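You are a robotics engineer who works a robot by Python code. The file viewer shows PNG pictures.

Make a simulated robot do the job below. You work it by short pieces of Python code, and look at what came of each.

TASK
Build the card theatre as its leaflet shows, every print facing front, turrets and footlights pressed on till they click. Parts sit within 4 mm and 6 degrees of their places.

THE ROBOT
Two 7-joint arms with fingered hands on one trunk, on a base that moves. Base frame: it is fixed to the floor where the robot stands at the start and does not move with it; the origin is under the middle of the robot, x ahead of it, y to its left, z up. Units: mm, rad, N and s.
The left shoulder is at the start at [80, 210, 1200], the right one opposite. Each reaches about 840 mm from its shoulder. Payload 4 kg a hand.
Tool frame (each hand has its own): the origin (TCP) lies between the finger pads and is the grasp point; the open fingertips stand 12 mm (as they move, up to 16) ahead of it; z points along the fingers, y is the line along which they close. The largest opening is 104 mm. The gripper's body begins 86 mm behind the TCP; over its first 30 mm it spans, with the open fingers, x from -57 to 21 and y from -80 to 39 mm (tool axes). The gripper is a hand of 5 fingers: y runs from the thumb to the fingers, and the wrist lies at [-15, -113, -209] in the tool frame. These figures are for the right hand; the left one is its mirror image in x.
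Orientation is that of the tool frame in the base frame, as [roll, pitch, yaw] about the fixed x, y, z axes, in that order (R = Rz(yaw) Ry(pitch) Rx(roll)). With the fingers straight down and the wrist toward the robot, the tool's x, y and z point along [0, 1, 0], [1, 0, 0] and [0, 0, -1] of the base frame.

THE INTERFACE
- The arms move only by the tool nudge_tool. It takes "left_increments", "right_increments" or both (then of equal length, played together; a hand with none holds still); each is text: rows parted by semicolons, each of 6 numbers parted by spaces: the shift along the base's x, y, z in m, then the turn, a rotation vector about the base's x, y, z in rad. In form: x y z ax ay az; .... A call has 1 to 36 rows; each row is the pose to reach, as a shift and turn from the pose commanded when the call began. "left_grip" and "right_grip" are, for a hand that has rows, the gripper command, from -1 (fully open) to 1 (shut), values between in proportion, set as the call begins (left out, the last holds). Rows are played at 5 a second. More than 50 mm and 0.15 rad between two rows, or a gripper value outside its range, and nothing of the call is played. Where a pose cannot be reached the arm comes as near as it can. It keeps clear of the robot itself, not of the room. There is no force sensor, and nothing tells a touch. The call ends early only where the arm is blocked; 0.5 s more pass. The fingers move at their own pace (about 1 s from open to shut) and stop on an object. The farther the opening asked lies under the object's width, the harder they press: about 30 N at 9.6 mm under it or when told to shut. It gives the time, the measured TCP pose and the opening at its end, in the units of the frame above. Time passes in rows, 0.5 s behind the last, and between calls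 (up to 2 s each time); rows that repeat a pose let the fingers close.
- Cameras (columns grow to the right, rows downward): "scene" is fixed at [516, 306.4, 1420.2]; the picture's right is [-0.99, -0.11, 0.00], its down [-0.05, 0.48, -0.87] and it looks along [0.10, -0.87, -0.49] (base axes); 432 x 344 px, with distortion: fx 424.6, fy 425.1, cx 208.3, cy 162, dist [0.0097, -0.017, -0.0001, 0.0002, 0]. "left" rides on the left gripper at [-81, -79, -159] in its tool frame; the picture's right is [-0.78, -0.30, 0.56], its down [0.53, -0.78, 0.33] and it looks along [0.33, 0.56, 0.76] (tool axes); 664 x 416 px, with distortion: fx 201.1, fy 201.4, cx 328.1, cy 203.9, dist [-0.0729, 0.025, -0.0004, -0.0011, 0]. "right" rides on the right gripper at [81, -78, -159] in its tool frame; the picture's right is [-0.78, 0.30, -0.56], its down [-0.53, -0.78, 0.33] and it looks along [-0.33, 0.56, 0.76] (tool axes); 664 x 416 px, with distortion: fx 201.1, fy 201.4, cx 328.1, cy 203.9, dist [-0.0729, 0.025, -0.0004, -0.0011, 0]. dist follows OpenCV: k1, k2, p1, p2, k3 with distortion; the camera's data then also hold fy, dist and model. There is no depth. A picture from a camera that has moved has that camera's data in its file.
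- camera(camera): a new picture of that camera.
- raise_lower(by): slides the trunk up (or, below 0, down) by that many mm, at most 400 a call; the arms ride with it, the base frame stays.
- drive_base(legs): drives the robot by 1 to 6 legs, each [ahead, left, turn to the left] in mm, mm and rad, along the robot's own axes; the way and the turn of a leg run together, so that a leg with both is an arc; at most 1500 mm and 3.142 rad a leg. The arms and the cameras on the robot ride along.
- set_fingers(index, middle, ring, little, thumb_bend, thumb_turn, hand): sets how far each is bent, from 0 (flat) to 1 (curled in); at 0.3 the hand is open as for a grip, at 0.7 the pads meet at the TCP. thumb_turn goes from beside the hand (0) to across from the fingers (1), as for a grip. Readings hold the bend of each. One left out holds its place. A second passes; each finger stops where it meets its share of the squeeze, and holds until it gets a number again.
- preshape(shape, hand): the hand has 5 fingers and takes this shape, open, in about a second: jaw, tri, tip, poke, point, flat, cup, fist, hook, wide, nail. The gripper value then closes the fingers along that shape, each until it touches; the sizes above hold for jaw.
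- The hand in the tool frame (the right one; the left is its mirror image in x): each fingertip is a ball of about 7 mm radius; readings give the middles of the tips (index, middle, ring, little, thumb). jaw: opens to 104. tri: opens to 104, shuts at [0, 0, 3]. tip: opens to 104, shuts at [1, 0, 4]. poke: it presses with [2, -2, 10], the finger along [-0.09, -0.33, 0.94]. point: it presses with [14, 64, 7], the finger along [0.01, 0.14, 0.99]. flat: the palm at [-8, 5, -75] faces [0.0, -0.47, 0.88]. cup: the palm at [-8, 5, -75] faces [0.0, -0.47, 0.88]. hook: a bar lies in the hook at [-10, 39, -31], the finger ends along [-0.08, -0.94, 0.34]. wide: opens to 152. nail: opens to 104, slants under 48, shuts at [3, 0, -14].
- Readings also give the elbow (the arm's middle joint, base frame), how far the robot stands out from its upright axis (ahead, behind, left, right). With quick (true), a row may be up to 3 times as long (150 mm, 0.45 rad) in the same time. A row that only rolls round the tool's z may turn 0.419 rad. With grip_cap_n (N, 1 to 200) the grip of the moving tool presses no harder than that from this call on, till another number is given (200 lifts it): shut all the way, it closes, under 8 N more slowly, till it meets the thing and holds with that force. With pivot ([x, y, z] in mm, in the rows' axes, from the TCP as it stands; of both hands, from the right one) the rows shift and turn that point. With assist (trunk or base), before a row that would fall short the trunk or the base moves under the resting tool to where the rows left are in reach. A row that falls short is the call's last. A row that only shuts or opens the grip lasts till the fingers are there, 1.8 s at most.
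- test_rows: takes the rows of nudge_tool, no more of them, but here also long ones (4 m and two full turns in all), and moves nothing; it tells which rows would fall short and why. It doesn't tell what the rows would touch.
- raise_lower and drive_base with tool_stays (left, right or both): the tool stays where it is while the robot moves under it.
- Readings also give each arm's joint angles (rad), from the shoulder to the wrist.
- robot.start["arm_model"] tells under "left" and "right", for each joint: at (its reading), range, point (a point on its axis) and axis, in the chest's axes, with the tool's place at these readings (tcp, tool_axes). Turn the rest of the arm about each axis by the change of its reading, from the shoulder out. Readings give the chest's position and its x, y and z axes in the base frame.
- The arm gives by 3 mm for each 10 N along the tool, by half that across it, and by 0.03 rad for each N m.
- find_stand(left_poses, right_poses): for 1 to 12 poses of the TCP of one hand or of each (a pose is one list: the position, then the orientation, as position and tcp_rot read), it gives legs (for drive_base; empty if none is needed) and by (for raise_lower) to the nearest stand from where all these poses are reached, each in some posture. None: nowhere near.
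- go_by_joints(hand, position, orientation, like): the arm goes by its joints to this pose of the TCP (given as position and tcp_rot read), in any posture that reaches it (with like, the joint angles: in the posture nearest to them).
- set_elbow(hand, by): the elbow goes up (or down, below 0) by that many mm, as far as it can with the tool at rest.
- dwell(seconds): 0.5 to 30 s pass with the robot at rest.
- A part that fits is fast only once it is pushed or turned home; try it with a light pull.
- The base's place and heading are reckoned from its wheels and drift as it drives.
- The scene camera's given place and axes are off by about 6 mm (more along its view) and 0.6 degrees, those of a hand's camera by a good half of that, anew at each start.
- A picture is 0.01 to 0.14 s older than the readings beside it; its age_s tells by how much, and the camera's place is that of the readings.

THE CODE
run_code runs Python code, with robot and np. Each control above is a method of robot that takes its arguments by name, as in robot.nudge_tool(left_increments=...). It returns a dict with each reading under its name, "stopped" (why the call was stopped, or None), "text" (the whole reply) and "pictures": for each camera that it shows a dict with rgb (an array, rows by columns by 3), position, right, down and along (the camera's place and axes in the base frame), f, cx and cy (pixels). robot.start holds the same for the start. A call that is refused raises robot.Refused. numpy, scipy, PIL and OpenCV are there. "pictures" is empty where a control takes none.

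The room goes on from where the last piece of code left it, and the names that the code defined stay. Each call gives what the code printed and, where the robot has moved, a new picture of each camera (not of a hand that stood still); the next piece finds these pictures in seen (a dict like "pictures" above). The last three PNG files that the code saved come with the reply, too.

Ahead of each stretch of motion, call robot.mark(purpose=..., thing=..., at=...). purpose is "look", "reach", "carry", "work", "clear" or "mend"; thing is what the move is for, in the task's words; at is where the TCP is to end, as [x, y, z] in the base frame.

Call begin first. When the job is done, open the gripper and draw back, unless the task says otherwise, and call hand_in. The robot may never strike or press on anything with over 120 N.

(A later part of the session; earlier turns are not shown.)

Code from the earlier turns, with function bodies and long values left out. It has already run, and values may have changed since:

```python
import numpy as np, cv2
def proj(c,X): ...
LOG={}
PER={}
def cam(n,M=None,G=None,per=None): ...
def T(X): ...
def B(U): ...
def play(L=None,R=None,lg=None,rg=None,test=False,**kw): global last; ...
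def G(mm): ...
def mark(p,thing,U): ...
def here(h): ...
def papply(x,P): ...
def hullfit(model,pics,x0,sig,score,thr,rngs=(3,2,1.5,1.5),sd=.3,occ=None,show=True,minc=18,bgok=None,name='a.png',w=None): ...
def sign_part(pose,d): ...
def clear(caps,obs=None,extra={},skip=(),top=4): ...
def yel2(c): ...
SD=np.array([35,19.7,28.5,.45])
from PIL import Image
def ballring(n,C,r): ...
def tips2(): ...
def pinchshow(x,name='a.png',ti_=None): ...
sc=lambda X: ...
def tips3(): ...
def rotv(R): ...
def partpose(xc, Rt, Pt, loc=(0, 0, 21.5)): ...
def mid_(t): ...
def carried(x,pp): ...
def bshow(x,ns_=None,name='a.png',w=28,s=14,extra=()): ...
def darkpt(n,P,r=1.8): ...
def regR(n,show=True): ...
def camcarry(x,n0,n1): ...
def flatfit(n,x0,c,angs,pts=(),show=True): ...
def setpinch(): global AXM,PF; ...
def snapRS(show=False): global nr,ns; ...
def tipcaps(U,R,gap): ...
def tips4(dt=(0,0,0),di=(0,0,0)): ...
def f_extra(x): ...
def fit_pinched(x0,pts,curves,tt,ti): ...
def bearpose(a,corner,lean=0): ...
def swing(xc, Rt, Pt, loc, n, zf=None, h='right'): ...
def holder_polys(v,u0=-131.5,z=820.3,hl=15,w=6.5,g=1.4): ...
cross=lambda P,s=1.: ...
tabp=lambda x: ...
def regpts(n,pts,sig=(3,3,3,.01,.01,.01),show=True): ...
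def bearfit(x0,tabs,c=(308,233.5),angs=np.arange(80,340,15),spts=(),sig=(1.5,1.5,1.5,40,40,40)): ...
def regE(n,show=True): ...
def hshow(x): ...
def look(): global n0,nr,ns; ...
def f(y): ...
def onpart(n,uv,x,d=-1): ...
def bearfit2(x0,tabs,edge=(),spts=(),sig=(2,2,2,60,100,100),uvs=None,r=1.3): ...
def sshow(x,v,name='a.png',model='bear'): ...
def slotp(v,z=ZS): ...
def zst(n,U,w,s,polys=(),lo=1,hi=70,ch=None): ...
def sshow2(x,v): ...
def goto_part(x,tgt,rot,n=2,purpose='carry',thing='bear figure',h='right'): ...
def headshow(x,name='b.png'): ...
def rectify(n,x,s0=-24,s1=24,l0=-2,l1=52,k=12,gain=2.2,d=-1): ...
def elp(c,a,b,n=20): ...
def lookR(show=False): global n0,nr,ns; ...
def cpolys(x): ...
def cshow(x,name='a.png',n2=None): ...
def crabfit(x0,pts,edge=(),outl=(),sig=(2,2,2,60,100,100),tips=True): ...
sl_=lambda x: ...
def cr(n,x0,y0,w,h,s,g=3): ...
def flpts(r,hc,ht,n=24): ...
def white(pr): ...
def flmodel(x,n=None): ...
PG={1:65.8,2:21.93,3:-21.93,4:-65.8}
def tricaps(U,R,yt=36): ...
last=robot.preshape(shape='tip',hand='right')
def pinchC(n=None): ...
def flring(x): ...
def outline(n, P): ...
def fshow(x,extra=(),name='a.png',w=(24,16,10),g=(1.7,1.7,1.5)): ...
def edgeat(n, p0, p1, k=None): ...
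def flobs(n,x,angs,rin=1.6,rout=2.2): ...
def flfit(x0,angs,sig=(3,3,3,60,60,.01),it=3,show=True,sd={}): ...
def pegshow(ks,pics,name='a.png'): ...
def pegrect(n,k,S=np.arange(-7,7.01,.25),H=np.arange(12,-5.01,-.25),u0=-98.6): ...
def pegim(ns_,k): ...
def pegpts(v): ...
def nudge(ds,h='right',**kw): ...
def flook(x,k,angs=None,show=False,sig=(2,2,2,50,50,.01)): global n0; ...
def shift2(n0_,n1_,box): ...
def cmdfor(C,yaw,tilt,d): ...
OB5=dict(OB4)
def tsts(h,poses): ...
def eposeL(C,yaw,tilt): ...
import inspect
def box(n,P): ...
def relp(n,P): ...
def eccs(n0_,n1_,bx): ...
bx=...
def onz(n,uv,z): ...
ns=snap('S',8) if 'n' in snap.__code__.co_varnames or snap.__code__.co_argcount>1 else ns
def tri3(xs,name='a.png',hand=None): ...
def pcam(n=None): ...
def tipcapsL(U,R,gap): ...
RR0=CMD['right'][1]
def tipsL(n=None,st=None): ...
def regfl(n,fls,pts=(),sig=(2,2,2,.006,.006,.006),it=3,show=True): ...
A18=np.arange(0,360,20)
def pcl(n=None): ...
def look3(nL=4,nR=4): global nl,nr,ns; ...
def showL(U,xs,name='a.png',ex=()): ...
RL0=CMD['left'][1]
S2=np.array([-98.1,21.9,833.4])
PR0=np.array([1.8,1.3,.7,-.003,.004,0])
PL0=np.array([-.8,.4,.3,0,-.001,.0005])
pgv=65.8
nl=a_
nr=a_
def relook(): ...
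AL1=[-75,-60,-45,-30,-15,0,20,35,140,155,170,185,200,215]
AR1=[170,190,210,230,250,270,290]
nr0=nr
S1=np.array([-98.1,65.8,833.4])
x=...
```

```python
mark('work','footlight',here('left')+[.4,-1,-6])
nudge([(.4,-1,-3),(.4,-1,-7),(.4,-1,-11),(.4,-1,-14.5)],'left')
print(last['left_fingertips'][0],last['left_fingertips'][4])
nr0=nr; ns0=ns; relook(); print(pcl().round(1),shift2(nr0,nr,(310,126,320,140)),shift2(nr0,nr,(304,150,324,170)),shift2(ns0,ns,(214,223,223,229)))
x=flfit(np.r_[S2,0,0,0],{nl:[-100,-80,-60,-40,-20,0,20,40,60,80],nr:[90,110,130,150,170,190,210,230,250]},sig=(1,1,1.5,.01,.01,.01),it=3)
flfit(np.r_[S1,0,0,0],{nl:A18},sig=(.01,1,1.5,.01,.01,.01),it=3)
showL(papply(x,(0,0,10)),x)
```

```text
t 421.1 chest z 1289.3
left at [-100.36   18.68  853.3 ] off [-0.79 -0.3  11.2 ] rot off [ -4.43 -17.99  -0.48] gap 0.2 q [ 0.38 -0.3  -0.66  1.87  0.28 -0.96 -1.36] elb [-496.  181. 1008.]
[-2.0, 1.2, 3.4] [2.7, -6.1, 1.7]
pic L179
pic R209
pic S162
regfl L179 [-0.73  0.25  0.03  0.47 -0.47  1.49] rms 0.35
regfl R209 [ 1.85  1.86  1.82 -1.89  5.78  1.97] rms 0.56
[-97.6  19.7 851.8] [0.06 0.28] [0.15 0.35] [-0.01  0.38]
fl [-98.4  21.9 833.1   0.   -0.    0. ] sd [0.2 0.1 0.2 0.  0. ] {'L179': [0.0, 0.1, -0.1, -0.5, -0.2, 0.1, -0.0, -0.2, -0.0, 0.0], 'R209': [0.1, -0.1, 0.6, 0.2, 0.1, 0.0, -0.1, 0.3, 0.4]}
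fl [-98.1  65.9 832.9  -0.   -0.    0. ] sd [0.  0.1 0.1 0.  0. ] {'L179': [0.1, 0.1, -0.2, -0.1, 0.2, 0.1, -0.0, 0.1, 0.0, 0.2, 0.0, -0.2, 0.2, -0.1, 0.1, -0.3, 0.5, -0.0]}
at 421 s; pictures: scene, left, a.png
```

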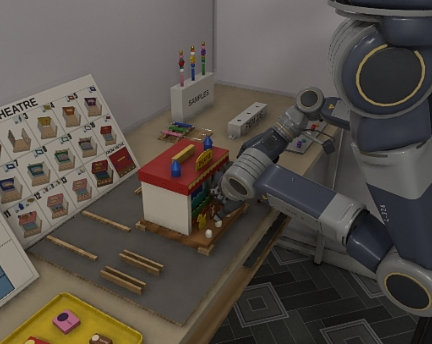

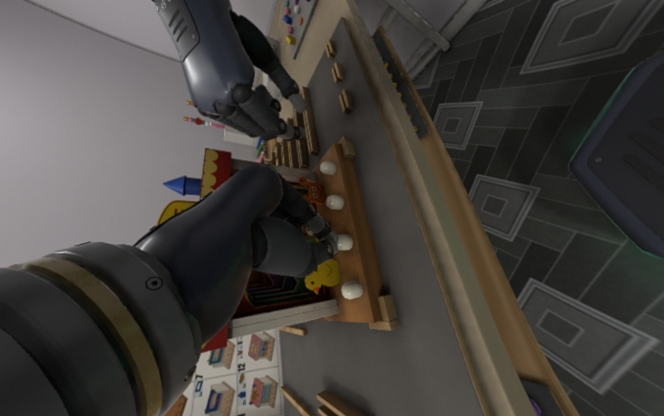

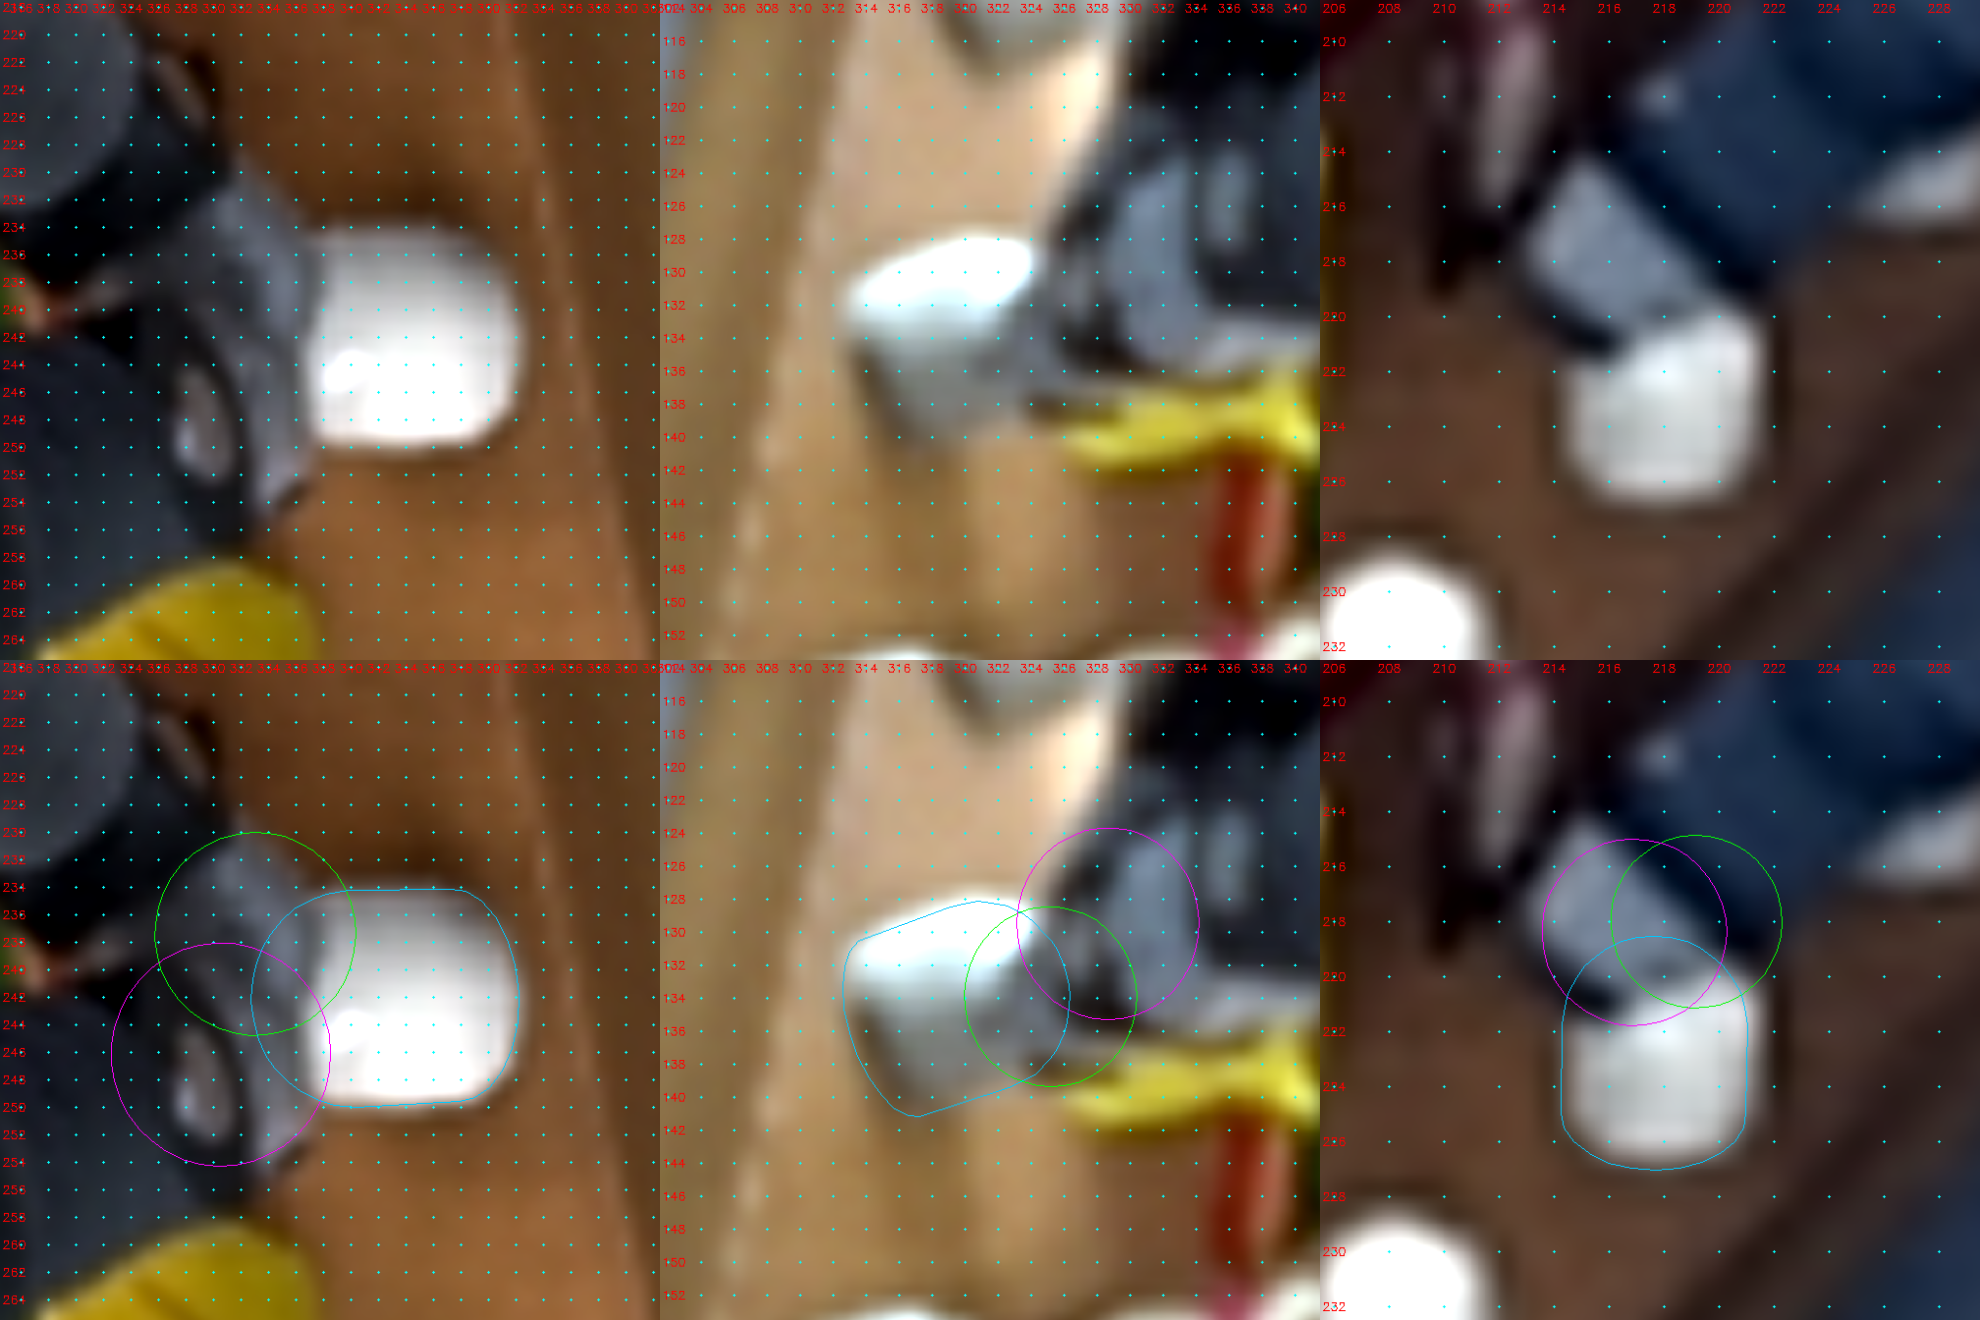

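```python
OB5['fs1']=([-106,58,833],[-91,74,850])
UL0=here('left'); UR0=here('right')
A1=[(0,0,7),(-1,0,16),(-12,8,30)]
UL1=UL0+A1[-1]; tL=np.array([-160,175,905.]); tR=np.array([-150,-185,905.])
s_=lambda t:t*t*(3-2*t)
N=8; PL=[(B(UL1+(tL-UL1)*np.array([min(1,(k/N)*1.5)**.8,(k/N)**1.1,min(1,k/N*1.3)])),RL0) for k in range(1,N+1)]
PR=[(B(UR0+(tR-UR0)*s_(k/N)),RR0) for k in range(1,N+1)]
for k,((p,R),(q,Q)) in enumerate(zip(PL,PR)):
    print(T(p).round(0),clear(tipcapsL(T(p)+[0,1.5,2],R,min(104,25*(k+1))),OB5,skip=('table','mat'),top=2),T(q).round(0),clear(tipcaps(T(q)+[2,1,1],Q,min(104,24+25*(k+1))),OB5,skip=('table','mat'),top=2))
print(clear(tipcapsL(UL1+[0,1.5,2],RL0,40),OB5,top=3),clear(tipcaps(UR0+[2,1,1],RR0,90),OB5,top=3))
print(tsts('left',[(T(p),R) for p,R in PL]),tsts('right',[(T(p),R) for p,R in PR]))
```

```text
[-124.   42.  877.] [(22.1, 'fs2', 'i1'), (27.0, 'fs1', 't1')] [-105. -132.  870.] [(22.1, 'roof', 'l2'), (25.7, 'fs4', 'i1')]
[-134.   59.  883.] [(29.8, 'fs2', 'i1'), (38.3, 'roof', 'l1')] [-110. -138.  874.] [(25.0, 'fs4', 'i1'), (29.6, 'crab', 'i1')]
[-142.   77.  888.] [(37.6, 'fs2', 'i1'), (42.7, 'fs1', 'i1')] [-118. -147.  880.] [(28.8, 'fs4', 'i1'), (31.5, 'crab', 'i1')]
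[-150.   96.  893.] [(45.9, 'fs2', 'i1'), (46.9, 'fs1', 'i1')] [-126. -157.  887.] [(38.8, 'fs4', 'i1'), (44.1, 'wallR', 'i1')]
[-158.  115.  899.] [(52.9, 'fs1', 'i1'), (59.7, 'fs2', 'i1')] [-135. -168.  893.] [(51.3, 'fs4', 'i1'), (55.4, 'wallR', 'i1')]
[-160.  135.  904.] [(58.9, 'fs1', 'i1'), (68.8, 'duck', 'i1')] [-143. -176.  899.] [(63.0, 'fs4', 'i1'), (65.9, 'wallR', 'i1')]
[-160.  155.  905.] [(63.9, 'fs1', 'i1'), (71.7, 'stage', 'i1')] [-148. -183.  903.] [(71.5, 'fs4', 'i1'), (73.5, 'stage', 'i1')]
[-160.  175.  905.] [(73.2, 'fs1', 'i1'), (75.3, 'stage', 'i1')] [-150. -185.  905.] [(74.8, 'fs4', 'i1'), (76.3, 'stage', 'i1')]
[(16.4, 'fs1', 't1'), (17.1, 'fs2', 'i1'), (17.2, 'roof', 'l2')] [(10.4, 'crab', 'i1'), (13.4, 'fs4', 'i1'), (19.0, 'roof', 'l2')]
every row is in reach every row is in reach
at 421 s; pictures: scene
```

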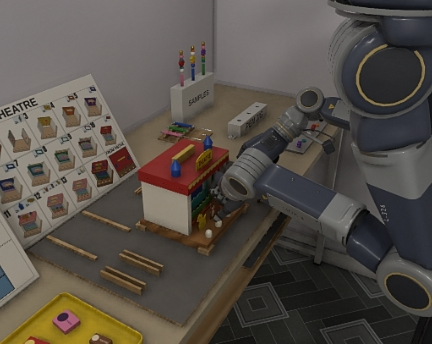

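```python
mark('clear','footlight',tL)
nudge(A1,'left')
play(L=PL,R=PR,lg=-1,rg=-1)
look3(8,8)
Image.fromarray(np.hstack([cr(nl,140,40,260,260,3.7,1.7),cr(nr,250,20,260,260,3.7,1.7)])).save('a.png')
Image.fromarray(cr(ns,110,110,170,160,7,1.5)).save('b.png')
```

```text
t 422.4 chest z 1290.6
left at [-113.44   27.05  873.  ] off [-1.88  0.07  0.9 ] rot off [ 1.43 -1.91 -1.58] gap 0.2 q [ 0.36 -0.34 -0.64  1.97  0.26 -1.04 -1.35] elb [-507.  177. 1012.]
t 424.4 chest z 1288.6
left at [-161.4   176.53  904.7 ] off [-1.4   1.53 -0.3 ] rot off [-0.31 -2.37 -1.46] gap 98.8 q [ 0.43 -0.46 -0.    2.2   0.73 -1.45 -1.88] elb [-532.  147. 1029.]
right at [-150.88 -182.46  906.2 ] off [-0.88  2.54  1.2 ] rot off [-5.36  1.97 -1.98] gap 103.9 q [ 0.13 -0.41  0.27  2.15 -2.27  1.43  1.33] elb [-530. -188. 1022.]
pic L180
pic R210
pic S163
at 424 s; pictures: scene, right, left, a.png, b.png
```

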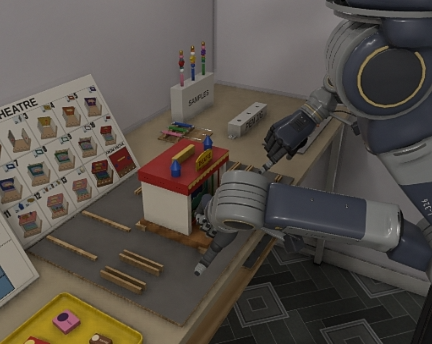

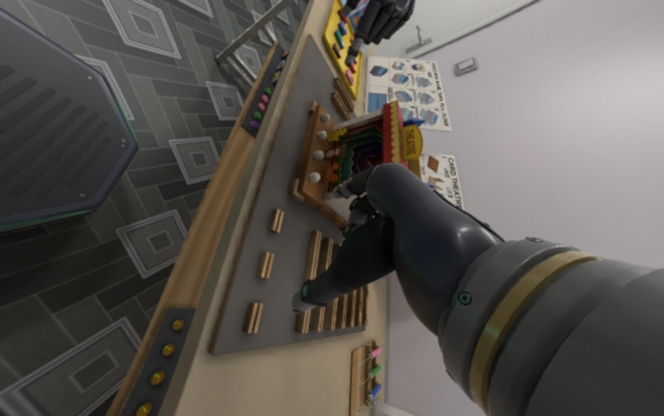

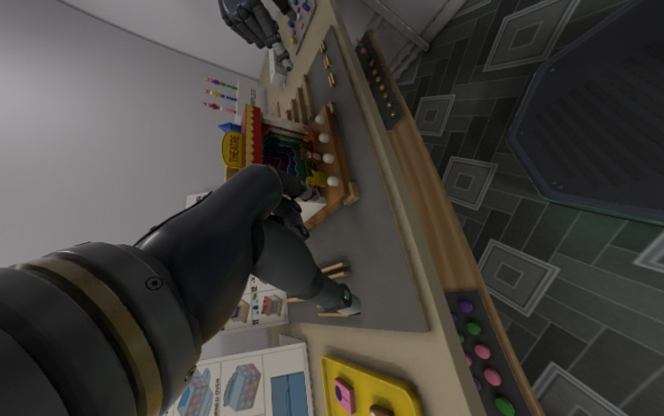

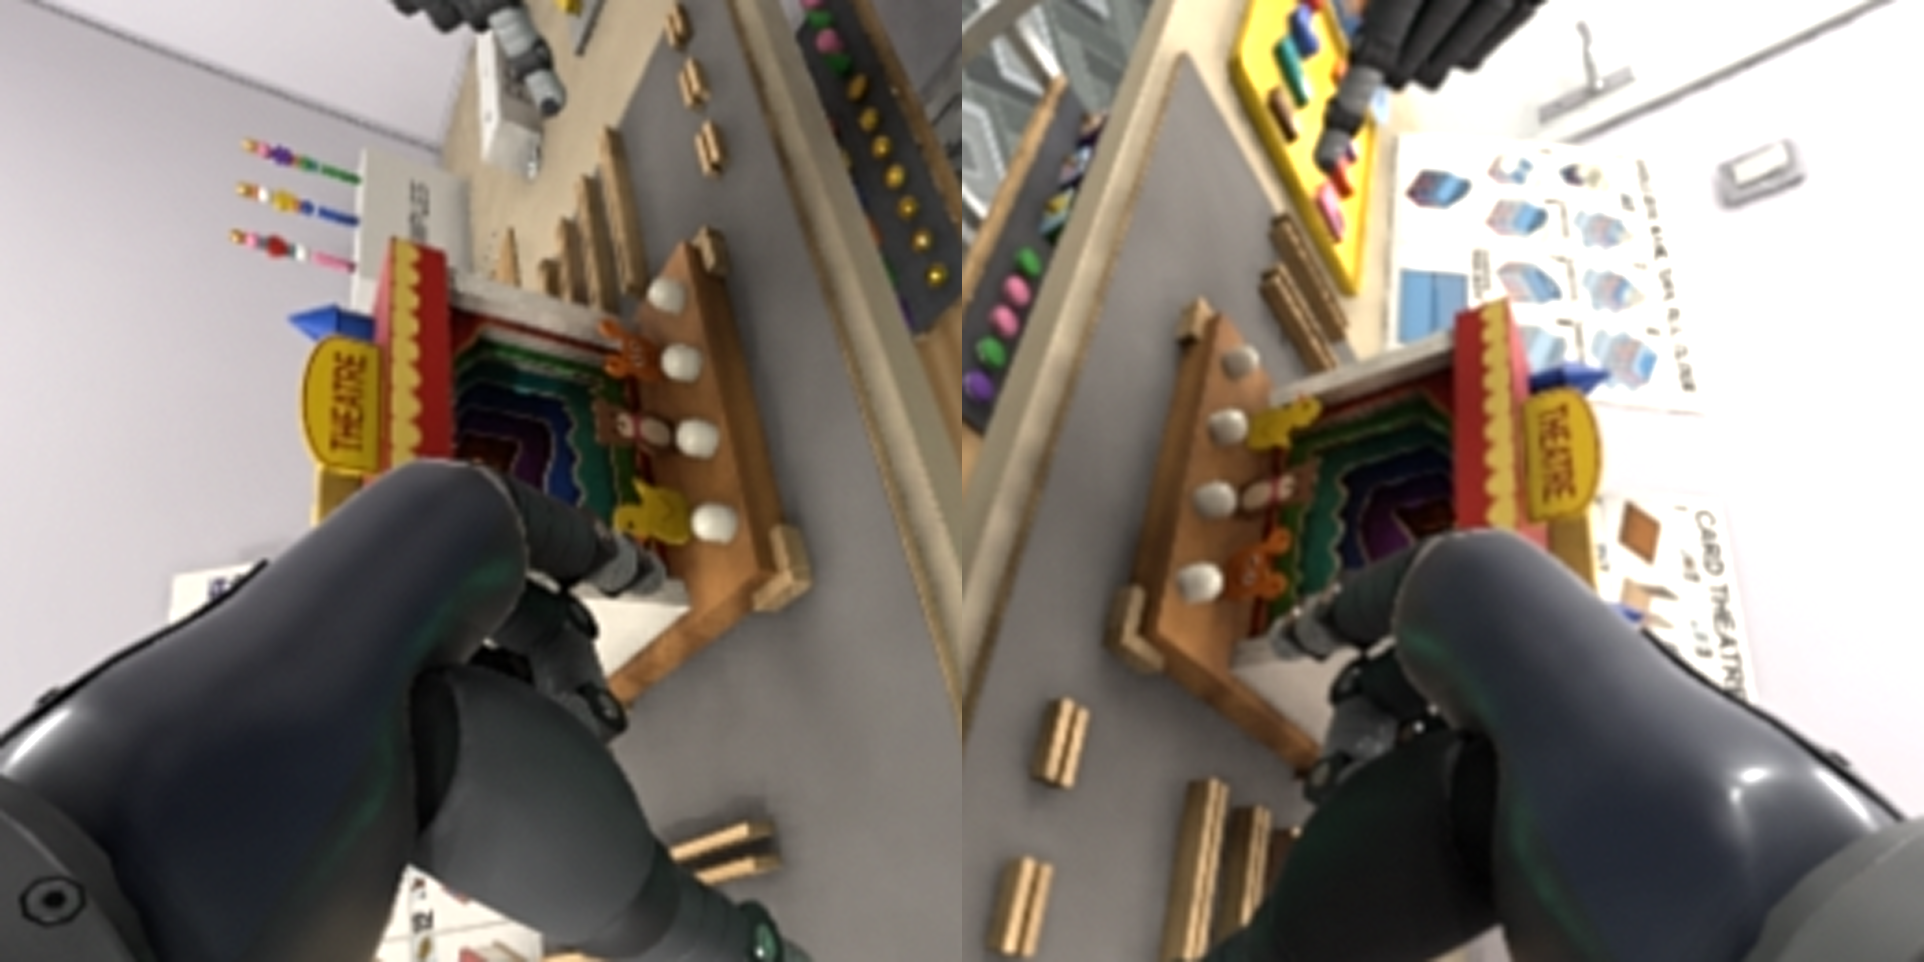

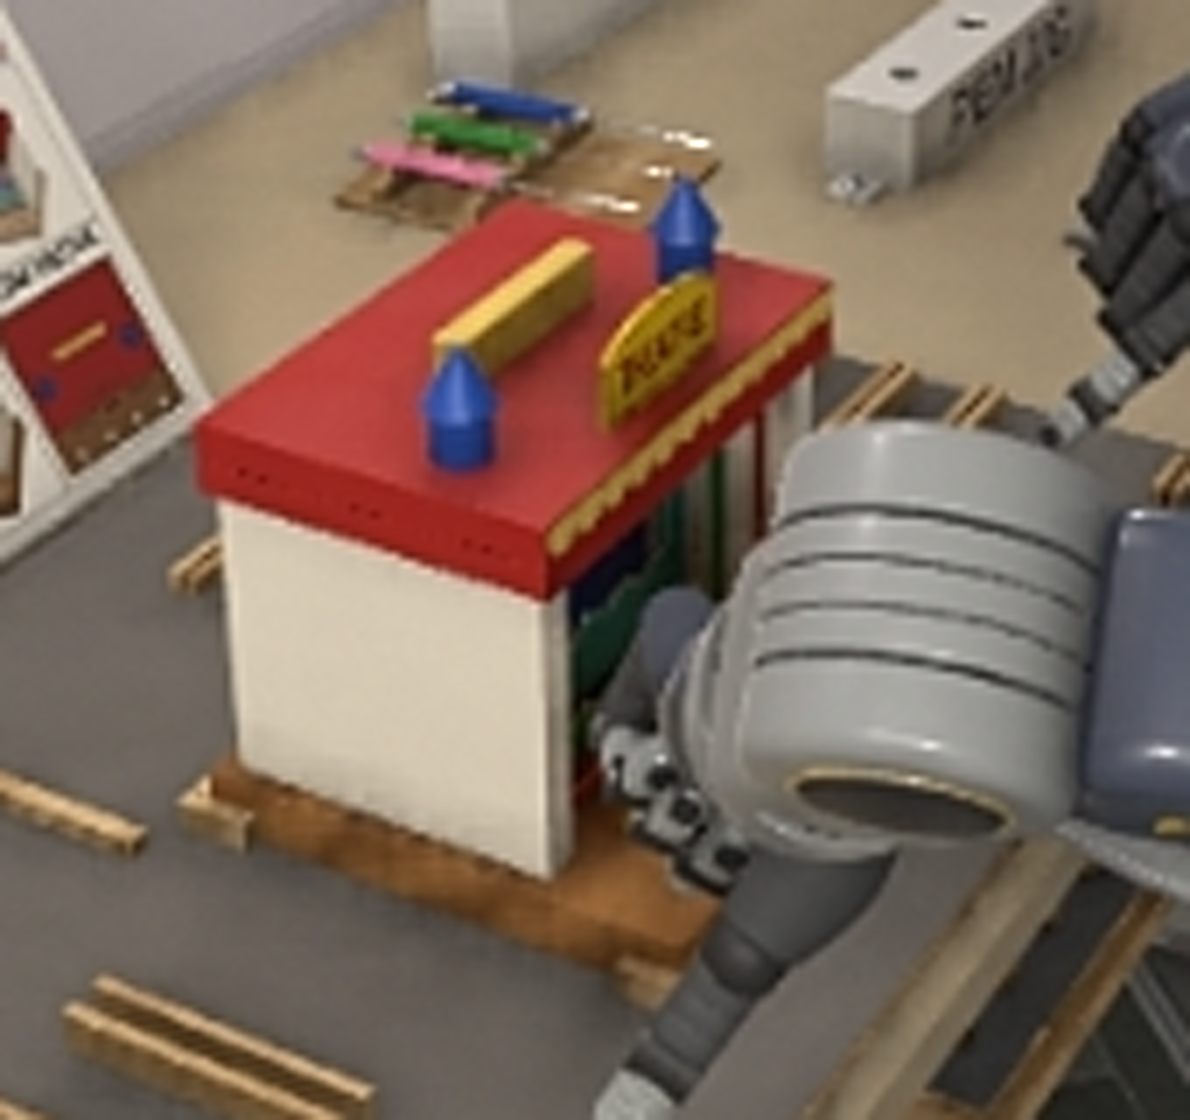

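```python
Sn=[k for k in LOG if k[0]=='S']; print(len(Sn),[(k,LOG[k]['state']['clock']) for k in Sn[::8]])
bx=dict(roofFL=(178,178,196,198),roofBL=(134,163,150,184),turL=(168,157,183,179),turR=(201,134,215,149),sign=(193,148,215,173),wall=(140,190,150,222),ref=(225,105,250,138))
for k in('S131','S145','S161'):
    print(k,{nm:shift2(k,ns,b).tolist() for nm,b in bx.items()})
PER[nl]=PL0.copy(); PER[nr]=PR0.copy()
SS=[np.array([-98.2,PG[k],833.2]) for k in(1,2,3,4)]
regfl(nl,[(S_,A18) for S_ in SS]); regfl(nr,[(S_,A18) for S_ in SS])
for S_ in SS: flfit(np.r_[S_,0,0,0],{nl:A18,nr:A18},sig=(1.5,1.5,1.5,.01,.01,.01),it=3)
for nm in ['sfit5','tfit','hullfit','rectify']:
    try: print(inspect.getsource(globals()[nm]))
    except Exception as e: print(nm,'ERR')
```

```text
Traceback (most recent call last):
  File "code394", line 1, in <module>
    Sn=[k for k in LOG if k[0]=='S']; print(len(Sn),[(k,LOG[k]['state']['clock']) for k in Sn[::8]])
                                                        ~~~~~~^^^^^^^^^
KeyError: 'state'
at 424 s; pictures: none, as the robot has not moved
```

```python
Sn=[k for k in LOG if k[0]=='S']; print(len(Sn),[(k,LOG[k].get('state',{}).get('clock')) for k in Sn[::8]])
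bx=dict(roofFL=(178,178,196,198),roofBL=(134,163,150,184),turL=(168,157,183,179),turR=(201,134,215,149),sign=(193,148,215,173),wall=(140,190,150,222),ref=(225,105,250,138))
for k in('S131','S145','S161'):
    print(k,{nm:shift2(k,ns,b).tolist() for nm,b in bx.items()})
PER[nl]=PL0.copy(); PER[nr]=PR0.copy()
SS=[np.array([-98.2,PG[k],833.2]) for k in(1,2,3,4)]
regfl(nl,[(S_,A18) for S_ in SS]); regfl(nr,[(S_,A18) for S_ in SS])
for S_ in SS: flfit(np.r_[S_,0,0,0],{nl:A18,nr:A18},sig=(1.5,1.5,1.5,.01,.01,.01),it=3)
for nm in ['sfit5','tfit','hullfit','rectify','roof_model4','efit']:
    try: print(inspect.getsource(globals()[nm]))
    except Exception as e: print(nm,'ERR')
```

```text
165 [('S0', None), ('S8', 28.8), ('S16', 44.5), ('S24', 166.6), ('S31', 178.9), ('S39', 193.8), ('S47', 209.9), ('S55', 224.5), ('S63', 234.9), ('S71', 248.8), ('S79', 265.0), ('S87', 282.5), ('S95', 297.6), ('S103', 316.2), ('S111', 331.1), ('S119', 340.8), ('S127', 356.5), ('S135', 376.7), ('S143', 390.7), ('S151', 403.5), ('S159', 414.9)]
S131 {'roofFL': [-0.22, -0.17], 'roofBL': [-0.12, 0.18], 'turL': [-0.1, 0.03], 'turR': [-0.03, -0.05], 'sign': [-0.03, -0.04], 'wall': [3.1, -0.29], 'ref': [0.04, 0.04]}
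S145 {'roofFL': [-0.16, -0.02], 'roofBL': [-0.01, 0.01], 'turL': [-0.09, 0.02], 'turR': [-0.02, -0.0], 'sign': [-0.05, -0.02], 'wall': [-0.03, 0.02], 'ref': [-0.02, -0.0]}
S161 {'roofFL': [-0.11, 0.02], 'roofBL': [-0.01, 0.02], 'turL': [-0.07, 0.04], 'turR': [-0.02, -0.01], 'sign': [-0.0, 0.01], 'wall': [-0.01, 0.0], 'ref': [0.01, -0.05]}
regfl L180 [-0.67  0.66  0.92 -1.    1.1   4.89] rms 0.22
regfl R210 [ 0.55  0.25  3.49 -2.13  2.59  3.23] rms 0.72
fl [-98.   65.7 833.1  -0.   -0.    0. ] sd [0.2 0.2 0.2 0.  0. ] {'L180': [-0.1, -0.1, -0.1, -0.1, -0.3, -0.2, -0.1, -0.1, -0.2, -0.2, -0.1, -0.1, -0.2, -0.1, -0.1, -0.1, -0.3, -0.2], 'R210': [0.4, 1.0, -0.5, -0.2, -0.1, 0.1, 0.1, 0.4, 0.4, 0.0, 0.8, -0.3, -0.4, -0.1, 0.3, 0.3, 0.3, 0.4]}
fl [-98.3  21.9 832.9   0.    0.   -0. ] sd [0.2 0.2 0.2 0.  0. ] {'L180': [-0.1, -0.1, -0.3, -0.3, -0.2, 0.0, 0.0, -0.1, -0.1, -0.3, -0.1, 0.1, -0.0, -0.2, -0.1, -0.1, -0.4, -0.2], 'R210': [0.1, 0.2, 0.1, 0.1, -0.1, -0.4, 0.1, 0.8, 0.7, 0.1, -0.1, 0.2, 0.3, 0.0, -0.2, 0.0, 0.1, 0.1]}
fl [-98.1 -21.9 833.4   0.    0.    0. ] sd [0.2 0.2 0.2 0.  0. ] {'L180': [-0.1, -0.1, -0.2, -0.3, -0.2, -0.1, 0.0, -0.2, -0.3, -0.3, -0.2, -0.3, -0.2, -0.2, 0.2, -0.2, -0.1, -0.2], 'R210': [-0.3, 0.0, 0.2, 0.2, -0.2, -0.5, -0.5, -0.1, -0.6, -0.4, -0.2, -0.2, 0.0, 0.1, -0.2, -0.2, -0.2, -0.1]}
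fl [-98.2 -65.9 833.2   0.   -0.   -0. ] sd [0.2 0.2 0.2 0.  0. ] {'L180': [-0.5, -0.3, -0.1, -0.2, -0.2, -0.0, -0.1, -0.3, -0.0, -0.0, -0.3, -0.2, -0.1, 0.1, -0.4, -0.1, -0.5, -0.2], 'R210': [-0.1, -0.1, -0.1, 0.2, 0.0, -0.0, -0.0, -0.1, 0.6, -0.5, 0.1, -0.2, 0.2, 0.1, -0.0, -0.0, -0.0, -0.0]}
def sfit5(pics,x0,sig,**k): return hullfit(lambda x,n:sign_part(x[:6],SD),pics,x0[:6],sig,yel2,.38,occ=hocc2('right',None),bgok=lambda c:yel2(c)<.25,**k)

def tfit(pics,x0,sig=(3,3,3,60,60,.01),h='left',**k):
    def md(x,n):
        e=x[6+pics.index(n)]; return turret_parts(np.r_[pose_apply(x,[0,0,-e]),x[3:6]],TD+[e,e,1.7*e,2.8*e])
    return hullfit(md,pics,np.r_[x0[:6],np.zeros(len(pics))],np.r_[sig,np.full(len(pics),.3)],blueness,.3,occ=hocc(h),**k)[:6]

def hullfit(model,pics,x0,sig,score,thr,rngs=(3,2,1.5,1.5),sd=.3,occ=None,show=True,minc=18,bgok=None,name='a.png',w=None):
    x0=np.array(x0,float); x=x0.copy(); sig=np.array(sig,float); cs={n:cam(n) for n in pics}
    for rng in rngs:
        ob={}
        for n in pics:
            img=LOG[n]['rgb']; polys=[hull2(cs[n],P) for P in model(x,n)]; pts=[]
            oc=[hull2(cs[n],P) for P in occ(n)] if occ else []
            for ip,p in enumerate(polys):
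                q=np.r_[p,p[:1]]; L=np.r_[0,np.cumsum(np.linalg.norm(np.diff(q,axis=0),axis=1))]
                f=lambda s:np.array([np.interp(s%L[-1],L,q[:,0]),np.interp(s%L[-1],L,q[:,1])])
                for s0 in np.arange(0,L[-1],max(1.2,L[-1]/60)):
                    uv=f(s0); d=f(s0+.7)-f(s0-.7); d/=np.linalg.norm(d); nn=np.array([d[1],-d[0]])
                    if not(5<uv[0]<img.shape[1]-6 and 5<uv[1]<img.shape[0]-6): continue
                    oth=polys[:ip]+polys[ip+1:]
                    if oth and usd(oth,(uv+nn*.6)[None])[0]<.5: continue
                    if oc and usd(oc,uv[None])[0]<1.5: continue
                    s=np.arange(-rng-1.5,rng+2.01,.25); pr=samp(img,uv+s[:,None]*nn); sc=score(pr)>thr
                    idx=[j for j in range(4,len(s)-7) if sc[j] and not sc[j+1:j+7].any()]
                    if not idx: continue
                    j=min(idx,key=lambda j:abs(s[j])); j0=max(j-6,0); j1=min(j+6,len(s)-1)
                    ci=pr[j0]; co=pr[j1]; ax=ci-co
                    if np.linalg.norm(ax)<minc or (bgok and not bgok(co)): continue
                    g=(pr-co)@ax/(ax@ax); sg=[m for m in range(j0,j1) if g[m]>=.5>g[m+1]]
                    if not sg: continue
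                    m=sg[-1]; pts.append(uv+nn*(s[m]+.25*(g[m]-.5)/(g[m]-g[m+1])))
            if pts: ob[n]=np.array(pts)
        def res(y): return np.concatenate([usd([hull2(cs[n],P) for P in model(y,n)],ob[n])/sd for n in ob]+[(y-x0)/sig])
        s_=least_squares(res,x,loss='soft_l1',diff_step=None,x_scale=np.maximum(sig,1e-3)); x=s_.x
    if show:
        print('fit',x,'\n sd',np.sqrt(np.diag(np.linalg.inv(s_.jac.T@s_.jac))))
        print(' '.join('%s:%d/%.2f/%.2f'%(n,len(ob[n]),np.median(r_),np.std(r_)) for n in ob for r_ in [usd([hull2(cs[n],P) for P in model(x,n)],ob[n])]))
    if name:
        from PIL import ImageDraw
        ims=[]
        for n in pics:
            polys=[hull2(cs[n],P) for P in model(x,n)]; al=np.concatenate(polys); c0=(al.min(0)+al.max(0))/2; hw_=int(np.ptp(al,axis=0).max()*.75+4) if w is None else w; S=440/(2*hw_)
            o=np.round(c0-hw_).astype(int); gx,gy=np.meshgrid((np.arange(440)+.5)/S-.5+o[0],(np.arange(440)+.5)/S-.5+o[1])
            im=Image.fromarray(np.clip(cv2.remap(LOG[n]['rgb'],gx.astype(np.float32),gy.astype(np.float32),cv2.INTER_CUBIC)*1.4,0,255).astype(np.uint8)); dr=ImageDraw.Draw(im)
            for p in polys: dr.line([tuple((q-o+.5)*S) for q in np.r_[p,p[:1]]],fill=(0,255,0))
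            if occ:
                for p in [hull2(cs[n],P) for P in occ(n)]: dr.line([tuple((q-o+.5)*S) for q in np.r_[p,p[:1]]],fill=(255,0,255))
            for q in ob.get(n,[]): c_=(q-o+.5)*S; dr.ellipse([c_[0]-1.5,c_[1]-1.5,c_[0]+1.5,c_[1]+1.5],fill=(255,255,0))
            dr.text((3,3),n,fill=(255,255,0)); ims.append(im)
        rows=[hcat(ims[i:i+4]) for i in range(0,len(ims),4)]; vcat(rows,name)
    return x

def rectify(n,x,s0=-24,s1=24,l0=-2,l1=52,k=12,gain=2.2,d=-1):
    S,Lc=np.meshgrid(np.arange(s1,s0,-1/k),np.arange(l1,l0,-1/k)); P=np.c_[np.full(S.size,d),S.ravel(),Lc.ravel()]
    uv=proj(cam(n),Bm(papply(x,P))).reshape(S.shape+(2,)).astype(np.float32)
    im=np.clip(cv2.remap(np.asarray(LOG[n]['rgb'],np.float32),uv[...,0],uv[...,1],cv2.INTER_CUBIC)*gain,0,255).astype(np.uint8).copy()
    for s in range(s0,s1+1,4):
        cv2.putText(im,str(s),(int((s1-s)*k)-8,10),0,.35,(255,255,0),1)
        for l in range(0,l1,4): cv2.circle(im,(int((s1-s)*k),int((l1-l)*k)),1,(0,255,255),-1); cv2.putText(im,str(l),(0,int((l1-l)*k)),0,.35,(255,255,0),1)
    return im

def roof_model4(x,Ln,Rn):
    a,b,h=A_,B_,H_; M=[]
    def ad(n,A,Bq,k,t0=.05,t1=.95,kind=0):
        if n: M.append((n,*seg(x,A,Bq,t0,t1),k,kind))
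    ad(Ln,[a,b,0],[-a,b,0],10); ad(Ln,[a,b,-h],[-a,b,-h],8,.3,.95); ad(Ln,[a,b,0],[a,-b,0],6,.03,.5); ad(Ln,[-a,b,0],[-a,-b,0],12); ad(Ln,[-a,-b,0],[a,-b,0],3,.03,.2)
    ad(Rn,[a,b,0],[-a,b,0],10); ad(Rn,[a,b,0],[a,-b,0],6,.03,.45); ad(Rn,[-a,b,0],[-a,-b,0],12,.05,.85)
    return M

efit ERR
at 424 s; pictures: none, as the robot has not moved
```

```python
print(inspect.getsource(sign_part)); print(SD)
for k in('S63','S66','S69','S71','S73','S75','S79','S87','S95','S111'):
    print(k,LOG[k]['state']['clock'],{nm:shift2(k,ns,b).tolist() for nm,b in bx.items() if nm in('roofBL','turL','turR','sign','ref')})
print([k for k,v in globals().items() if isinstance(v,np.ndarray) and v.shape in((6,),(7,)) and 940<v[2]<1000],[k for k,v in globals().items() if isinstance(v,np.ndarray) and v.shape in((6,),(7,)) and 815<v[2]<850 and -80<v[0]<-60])
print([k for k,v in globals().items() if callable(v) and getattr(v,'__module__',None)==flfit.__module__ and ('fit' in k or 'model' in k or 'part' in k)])
```

```text
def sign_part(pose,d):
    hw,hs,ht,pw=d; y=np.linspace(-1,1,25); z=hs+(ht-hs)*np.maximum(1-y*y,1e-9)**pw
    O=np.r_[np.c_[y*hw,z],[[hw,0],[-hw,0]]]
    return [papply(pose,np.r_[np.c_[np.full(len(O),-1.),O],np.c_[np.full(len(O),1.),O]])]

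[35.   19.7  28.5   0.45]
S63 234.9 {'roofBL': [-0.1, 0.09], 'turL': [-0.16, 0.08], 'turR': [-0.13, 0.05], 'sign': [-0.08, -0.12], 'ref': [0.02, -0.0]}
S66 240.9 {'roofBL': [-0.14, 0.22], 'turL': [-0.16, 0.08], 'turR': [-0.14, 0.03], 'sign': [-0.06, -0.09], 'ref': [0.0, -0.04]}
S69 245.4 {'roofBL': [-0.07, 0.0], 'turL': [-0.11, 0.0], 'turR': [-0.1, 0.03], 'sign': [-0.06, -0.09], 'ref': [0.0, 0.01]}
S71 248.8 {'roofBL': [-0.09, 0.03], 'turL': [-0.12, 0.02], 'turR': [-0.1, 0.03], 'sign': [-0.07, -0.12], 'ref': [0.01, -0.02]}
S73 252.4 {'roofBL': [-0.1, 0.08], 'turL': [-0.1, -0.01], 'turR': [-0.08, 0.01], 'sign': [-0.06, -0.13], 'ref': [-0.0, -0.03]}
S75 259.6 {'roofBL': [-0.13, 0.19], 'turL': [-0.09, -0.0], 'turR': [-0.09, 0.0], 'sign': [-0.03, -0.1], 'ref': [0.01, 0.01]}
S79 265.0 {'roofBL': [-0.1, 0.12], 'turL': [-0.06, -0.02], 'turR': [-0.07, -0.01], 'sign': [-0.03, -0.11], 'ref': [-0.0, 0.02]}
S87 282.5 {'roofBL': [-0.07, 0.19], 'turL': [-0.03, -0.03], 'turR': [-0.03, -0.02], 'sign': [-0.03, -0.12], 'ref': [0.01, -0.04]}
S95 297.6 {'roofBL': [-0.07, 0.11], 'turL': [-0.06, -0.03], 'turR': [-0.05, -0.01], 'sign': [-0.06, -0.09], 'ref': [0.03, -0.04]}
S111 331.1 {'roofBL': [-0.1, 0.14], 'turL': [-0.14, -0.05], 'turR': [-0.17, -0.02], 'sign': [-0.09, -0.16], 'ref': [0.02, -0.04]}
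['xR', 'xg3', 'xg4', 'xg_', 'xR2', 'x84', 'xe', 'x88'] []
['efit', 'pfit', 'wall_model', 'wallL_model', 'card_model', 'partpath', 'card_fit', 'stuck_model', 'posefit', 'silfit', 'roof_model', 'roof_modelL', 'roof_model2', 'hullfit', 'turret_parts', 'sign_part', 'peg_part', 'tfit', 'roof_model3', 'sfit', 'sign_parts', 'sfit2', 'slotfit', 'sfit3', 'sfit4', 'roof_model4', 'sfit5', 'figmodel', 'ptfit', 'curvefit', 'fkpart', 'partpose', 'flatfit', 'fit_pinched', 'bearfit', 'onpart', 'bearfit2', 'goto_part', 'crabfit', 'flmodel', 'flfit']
at 424 s; pictures: none, as the robot has not moved
```

```python
for k in ['xR','xg3','xg4','xg_','xR2','x84','xe','x88']: print(k,globals()[k].round(1))
pics=['S163','S145','L170','L180','R210','R189','R200']
xs_=hullfit(lambda x,n:sign_part(x[:6],SD),pics,[-50,0,964,0,0,0],(2,2,1.5,40,100,40),yel2,.38,bgok=lambda c:yel2(c)<.25)
print(np.degrees(xs_[3:]/1000).round(1))
```

```text
xR [ -0.8   0.4 964.    0.    0.   -5. ]
xg3 [-17.5 -63.2 975.5  59.4 -31.    0. ]
xg4 [-17.5 -63.  975.2  60.8 -25.    0. ]
xg_ [-18.7  68.  974.1  80.8  29.9   0. ]
xR2 [ -1.4   0.4 963.7  -3.4  -5.8  -0.7]
x84 [-50.4   1.1 977.1  81.5   6.3   0. ]
xe [-49.9   2.2 972.2 108.   40.   -7.6]
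x88 [-49.8   3.  972.8 120.1  49.6  -8.6]
fit [-49.93  -1.69 966.39   8.85  98.53  42.94] 
 sd [ 0.18  0.12  0.07  4.05 11.22  3.83]
S163:48/-0.03/0.46 S145:49/0.01/0.42 L170:34/-0.37/0.67 L180:37/-0.34/0.71 R210:30/-0.37/0.59 R189:30/0.57/1.01 R200:27/0.02/0.75
[0.5 5.6 2.5]
at 424 s; pictures: a.png
```

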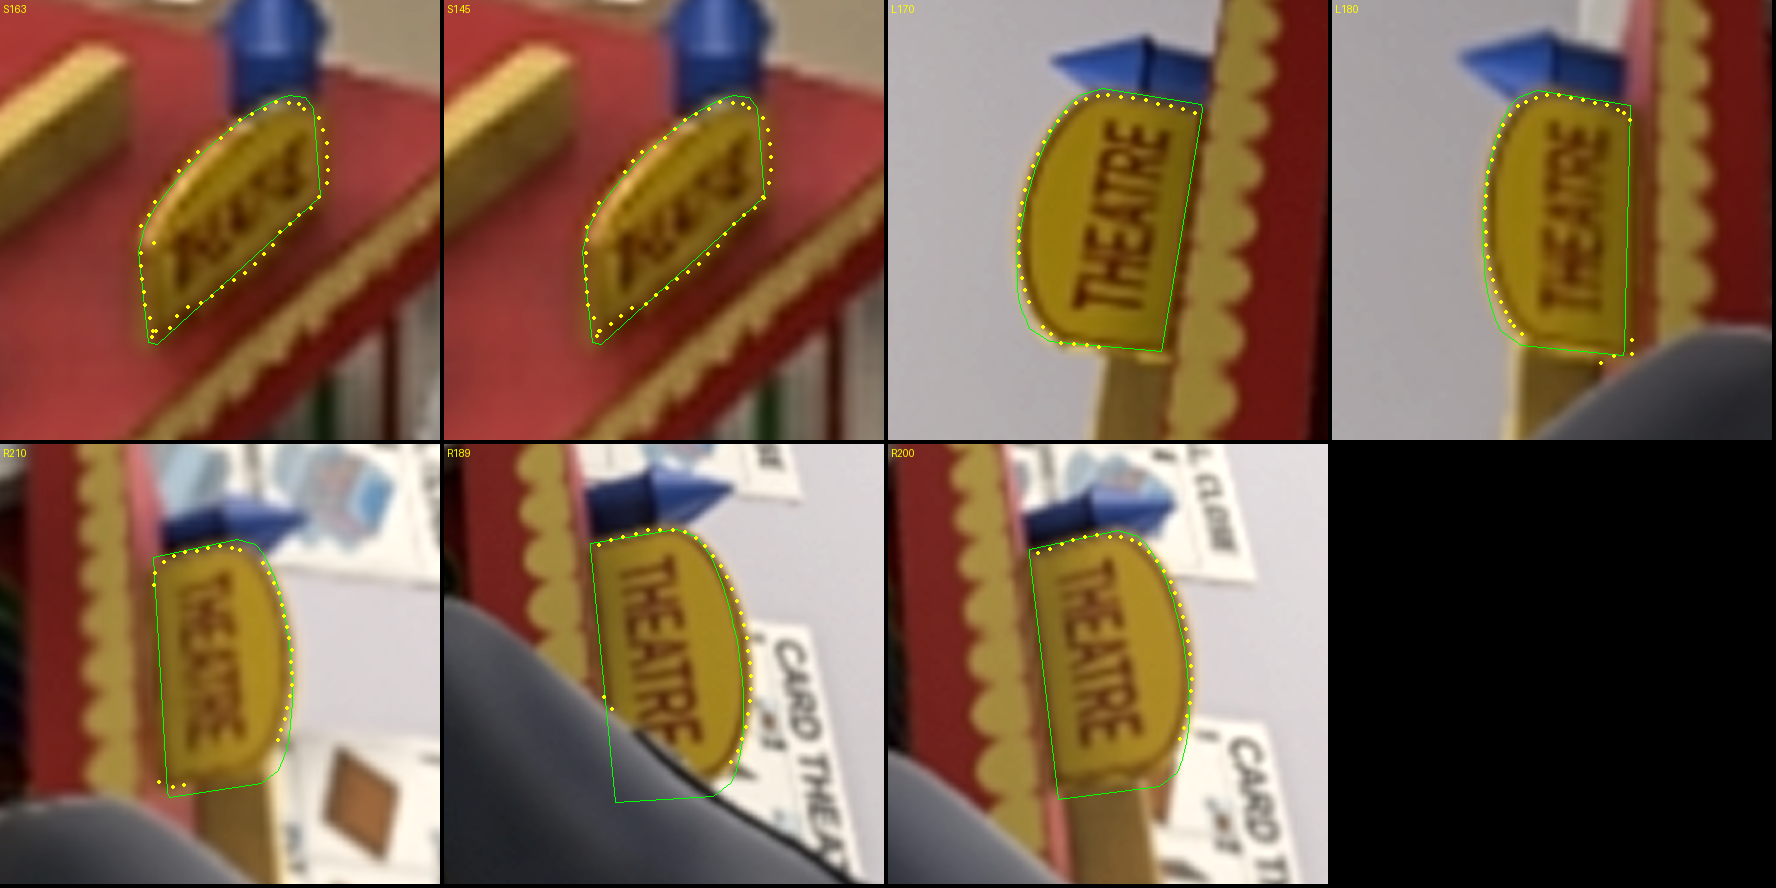

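```python
ks=[k for k in LOG if k[0]=='S' and k[1:].isdigit() and int(k[1:])>=63]
ref=np.asarray(LOG['S163']['rgb'],np.float32); acc=[]
for k in ks:
    a=np.asarray(LOG[k]['rgb'],np.float32); g=(ref[145:176,190:218].mean((0,1))/a[145:176,190:218].mean((0,1))); a=a*g
    if np.abs(a-ref)[145:176,190:218].mean()<3.5: acc.append(a)
print(len(acc),len(ks))
LOG['S900']=dict(LOG['S163'],rgb=np.mean(acc,0)); 
if 'S163' in PER: PER['S900']=PER['S163'].copy()
U=(-50,0,978)
def vline(u,v,lean,z0=964,z1=990): return np.array([[u,v,z0],[u+(z1-z0)*np.tan(np.radians(lean)),v,z1]])
im1=zst('S900',U,16,30,[],lo=1,hi=99.5)
im2=zst('S900',U,16,30,[vline(-48.5,35,0),vline(-48.5,35,6),vline(-48.5,35,3),vline(-50.8,-35,0),vline(-50.8,-35,6),vline(-50.8,-35,3)],lo=1,hi=99.5)
Image.fromarray(np.hstack([im1,im2])).save('a.png')
# hand views nearly along the sign's plane
out=[]
for k in LOG:
    if k[0] in'LR' and k[1:].isdigit() and LOG[k].get('state',{}).get('clock',0)>233:
        c=cam(k); d=T(c['position'])-np.array(U); uv=proj(c,B(np.array(U,float))); dep=(B(np.array(U,float))-c['position'])@c['along']
        if dep>40 and 15<uv[0]<650 and 15<uv[1]<400: out.append((round(abs(d[0])/np.linalg.norm(d),2),k,d.round(0).tolist(),uv.round(0).tolist()))
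print(sorted(out)[:14])
```

```text
86 101
[(np.float64(0.74), 'R210', [-257.0, -232.0, 34.0], [410.0, 141.0]), (np.float64(0.76), 'R190', [-209.0, -178.0, -2.0], [436.0, 142.0]), (np.float64(0.76), 'R191', [-209.0, -178.0, -2.0], [436.0, 142.0]), (np.float64(0.76), 'R192', [-209.0, -178.0, -2.0], [436.0, 142.0]), (np.float64(0.76), 'R193', [-208.0, -178.0, -2.0], [436.0, 142.0]), (np.float64(0.76), 'R194', [-208.0, -178.0, -2.0], [436.0, 142.0]), (np.float64(0.76), 'R195', [-208.0, -178.0, -2.0], [436.0, 142.0]), (np.float64(0.76), 'R196', [-208.0, -178.0, -2.0], [436.0, 142.0]), (np.float64(0.76), 'R197', [-209.0, -178.0, -2.0], [436.0, 142.0]), (np.float64(0.76), 'R198', [-209.0, -178.0, -2.0], [436.0, 142.0]), (np.float64(0.76), 'R199', [-209.0, -179.0, -2.0], [436.0, 141.0]), (np.float64(0.76), 'R200', [-209.0, -178.0, -1.0], [437.0, 142.0]), (np.float64(0.76), 'R201', [-209.0, -178.0, -1.0], [436.0, 142.0]), (np.float64(0.76), 'R202', [-209.0, -178.0, -1.0], [437.0, 142.0])]
at 424 s; pictures: a.png
```

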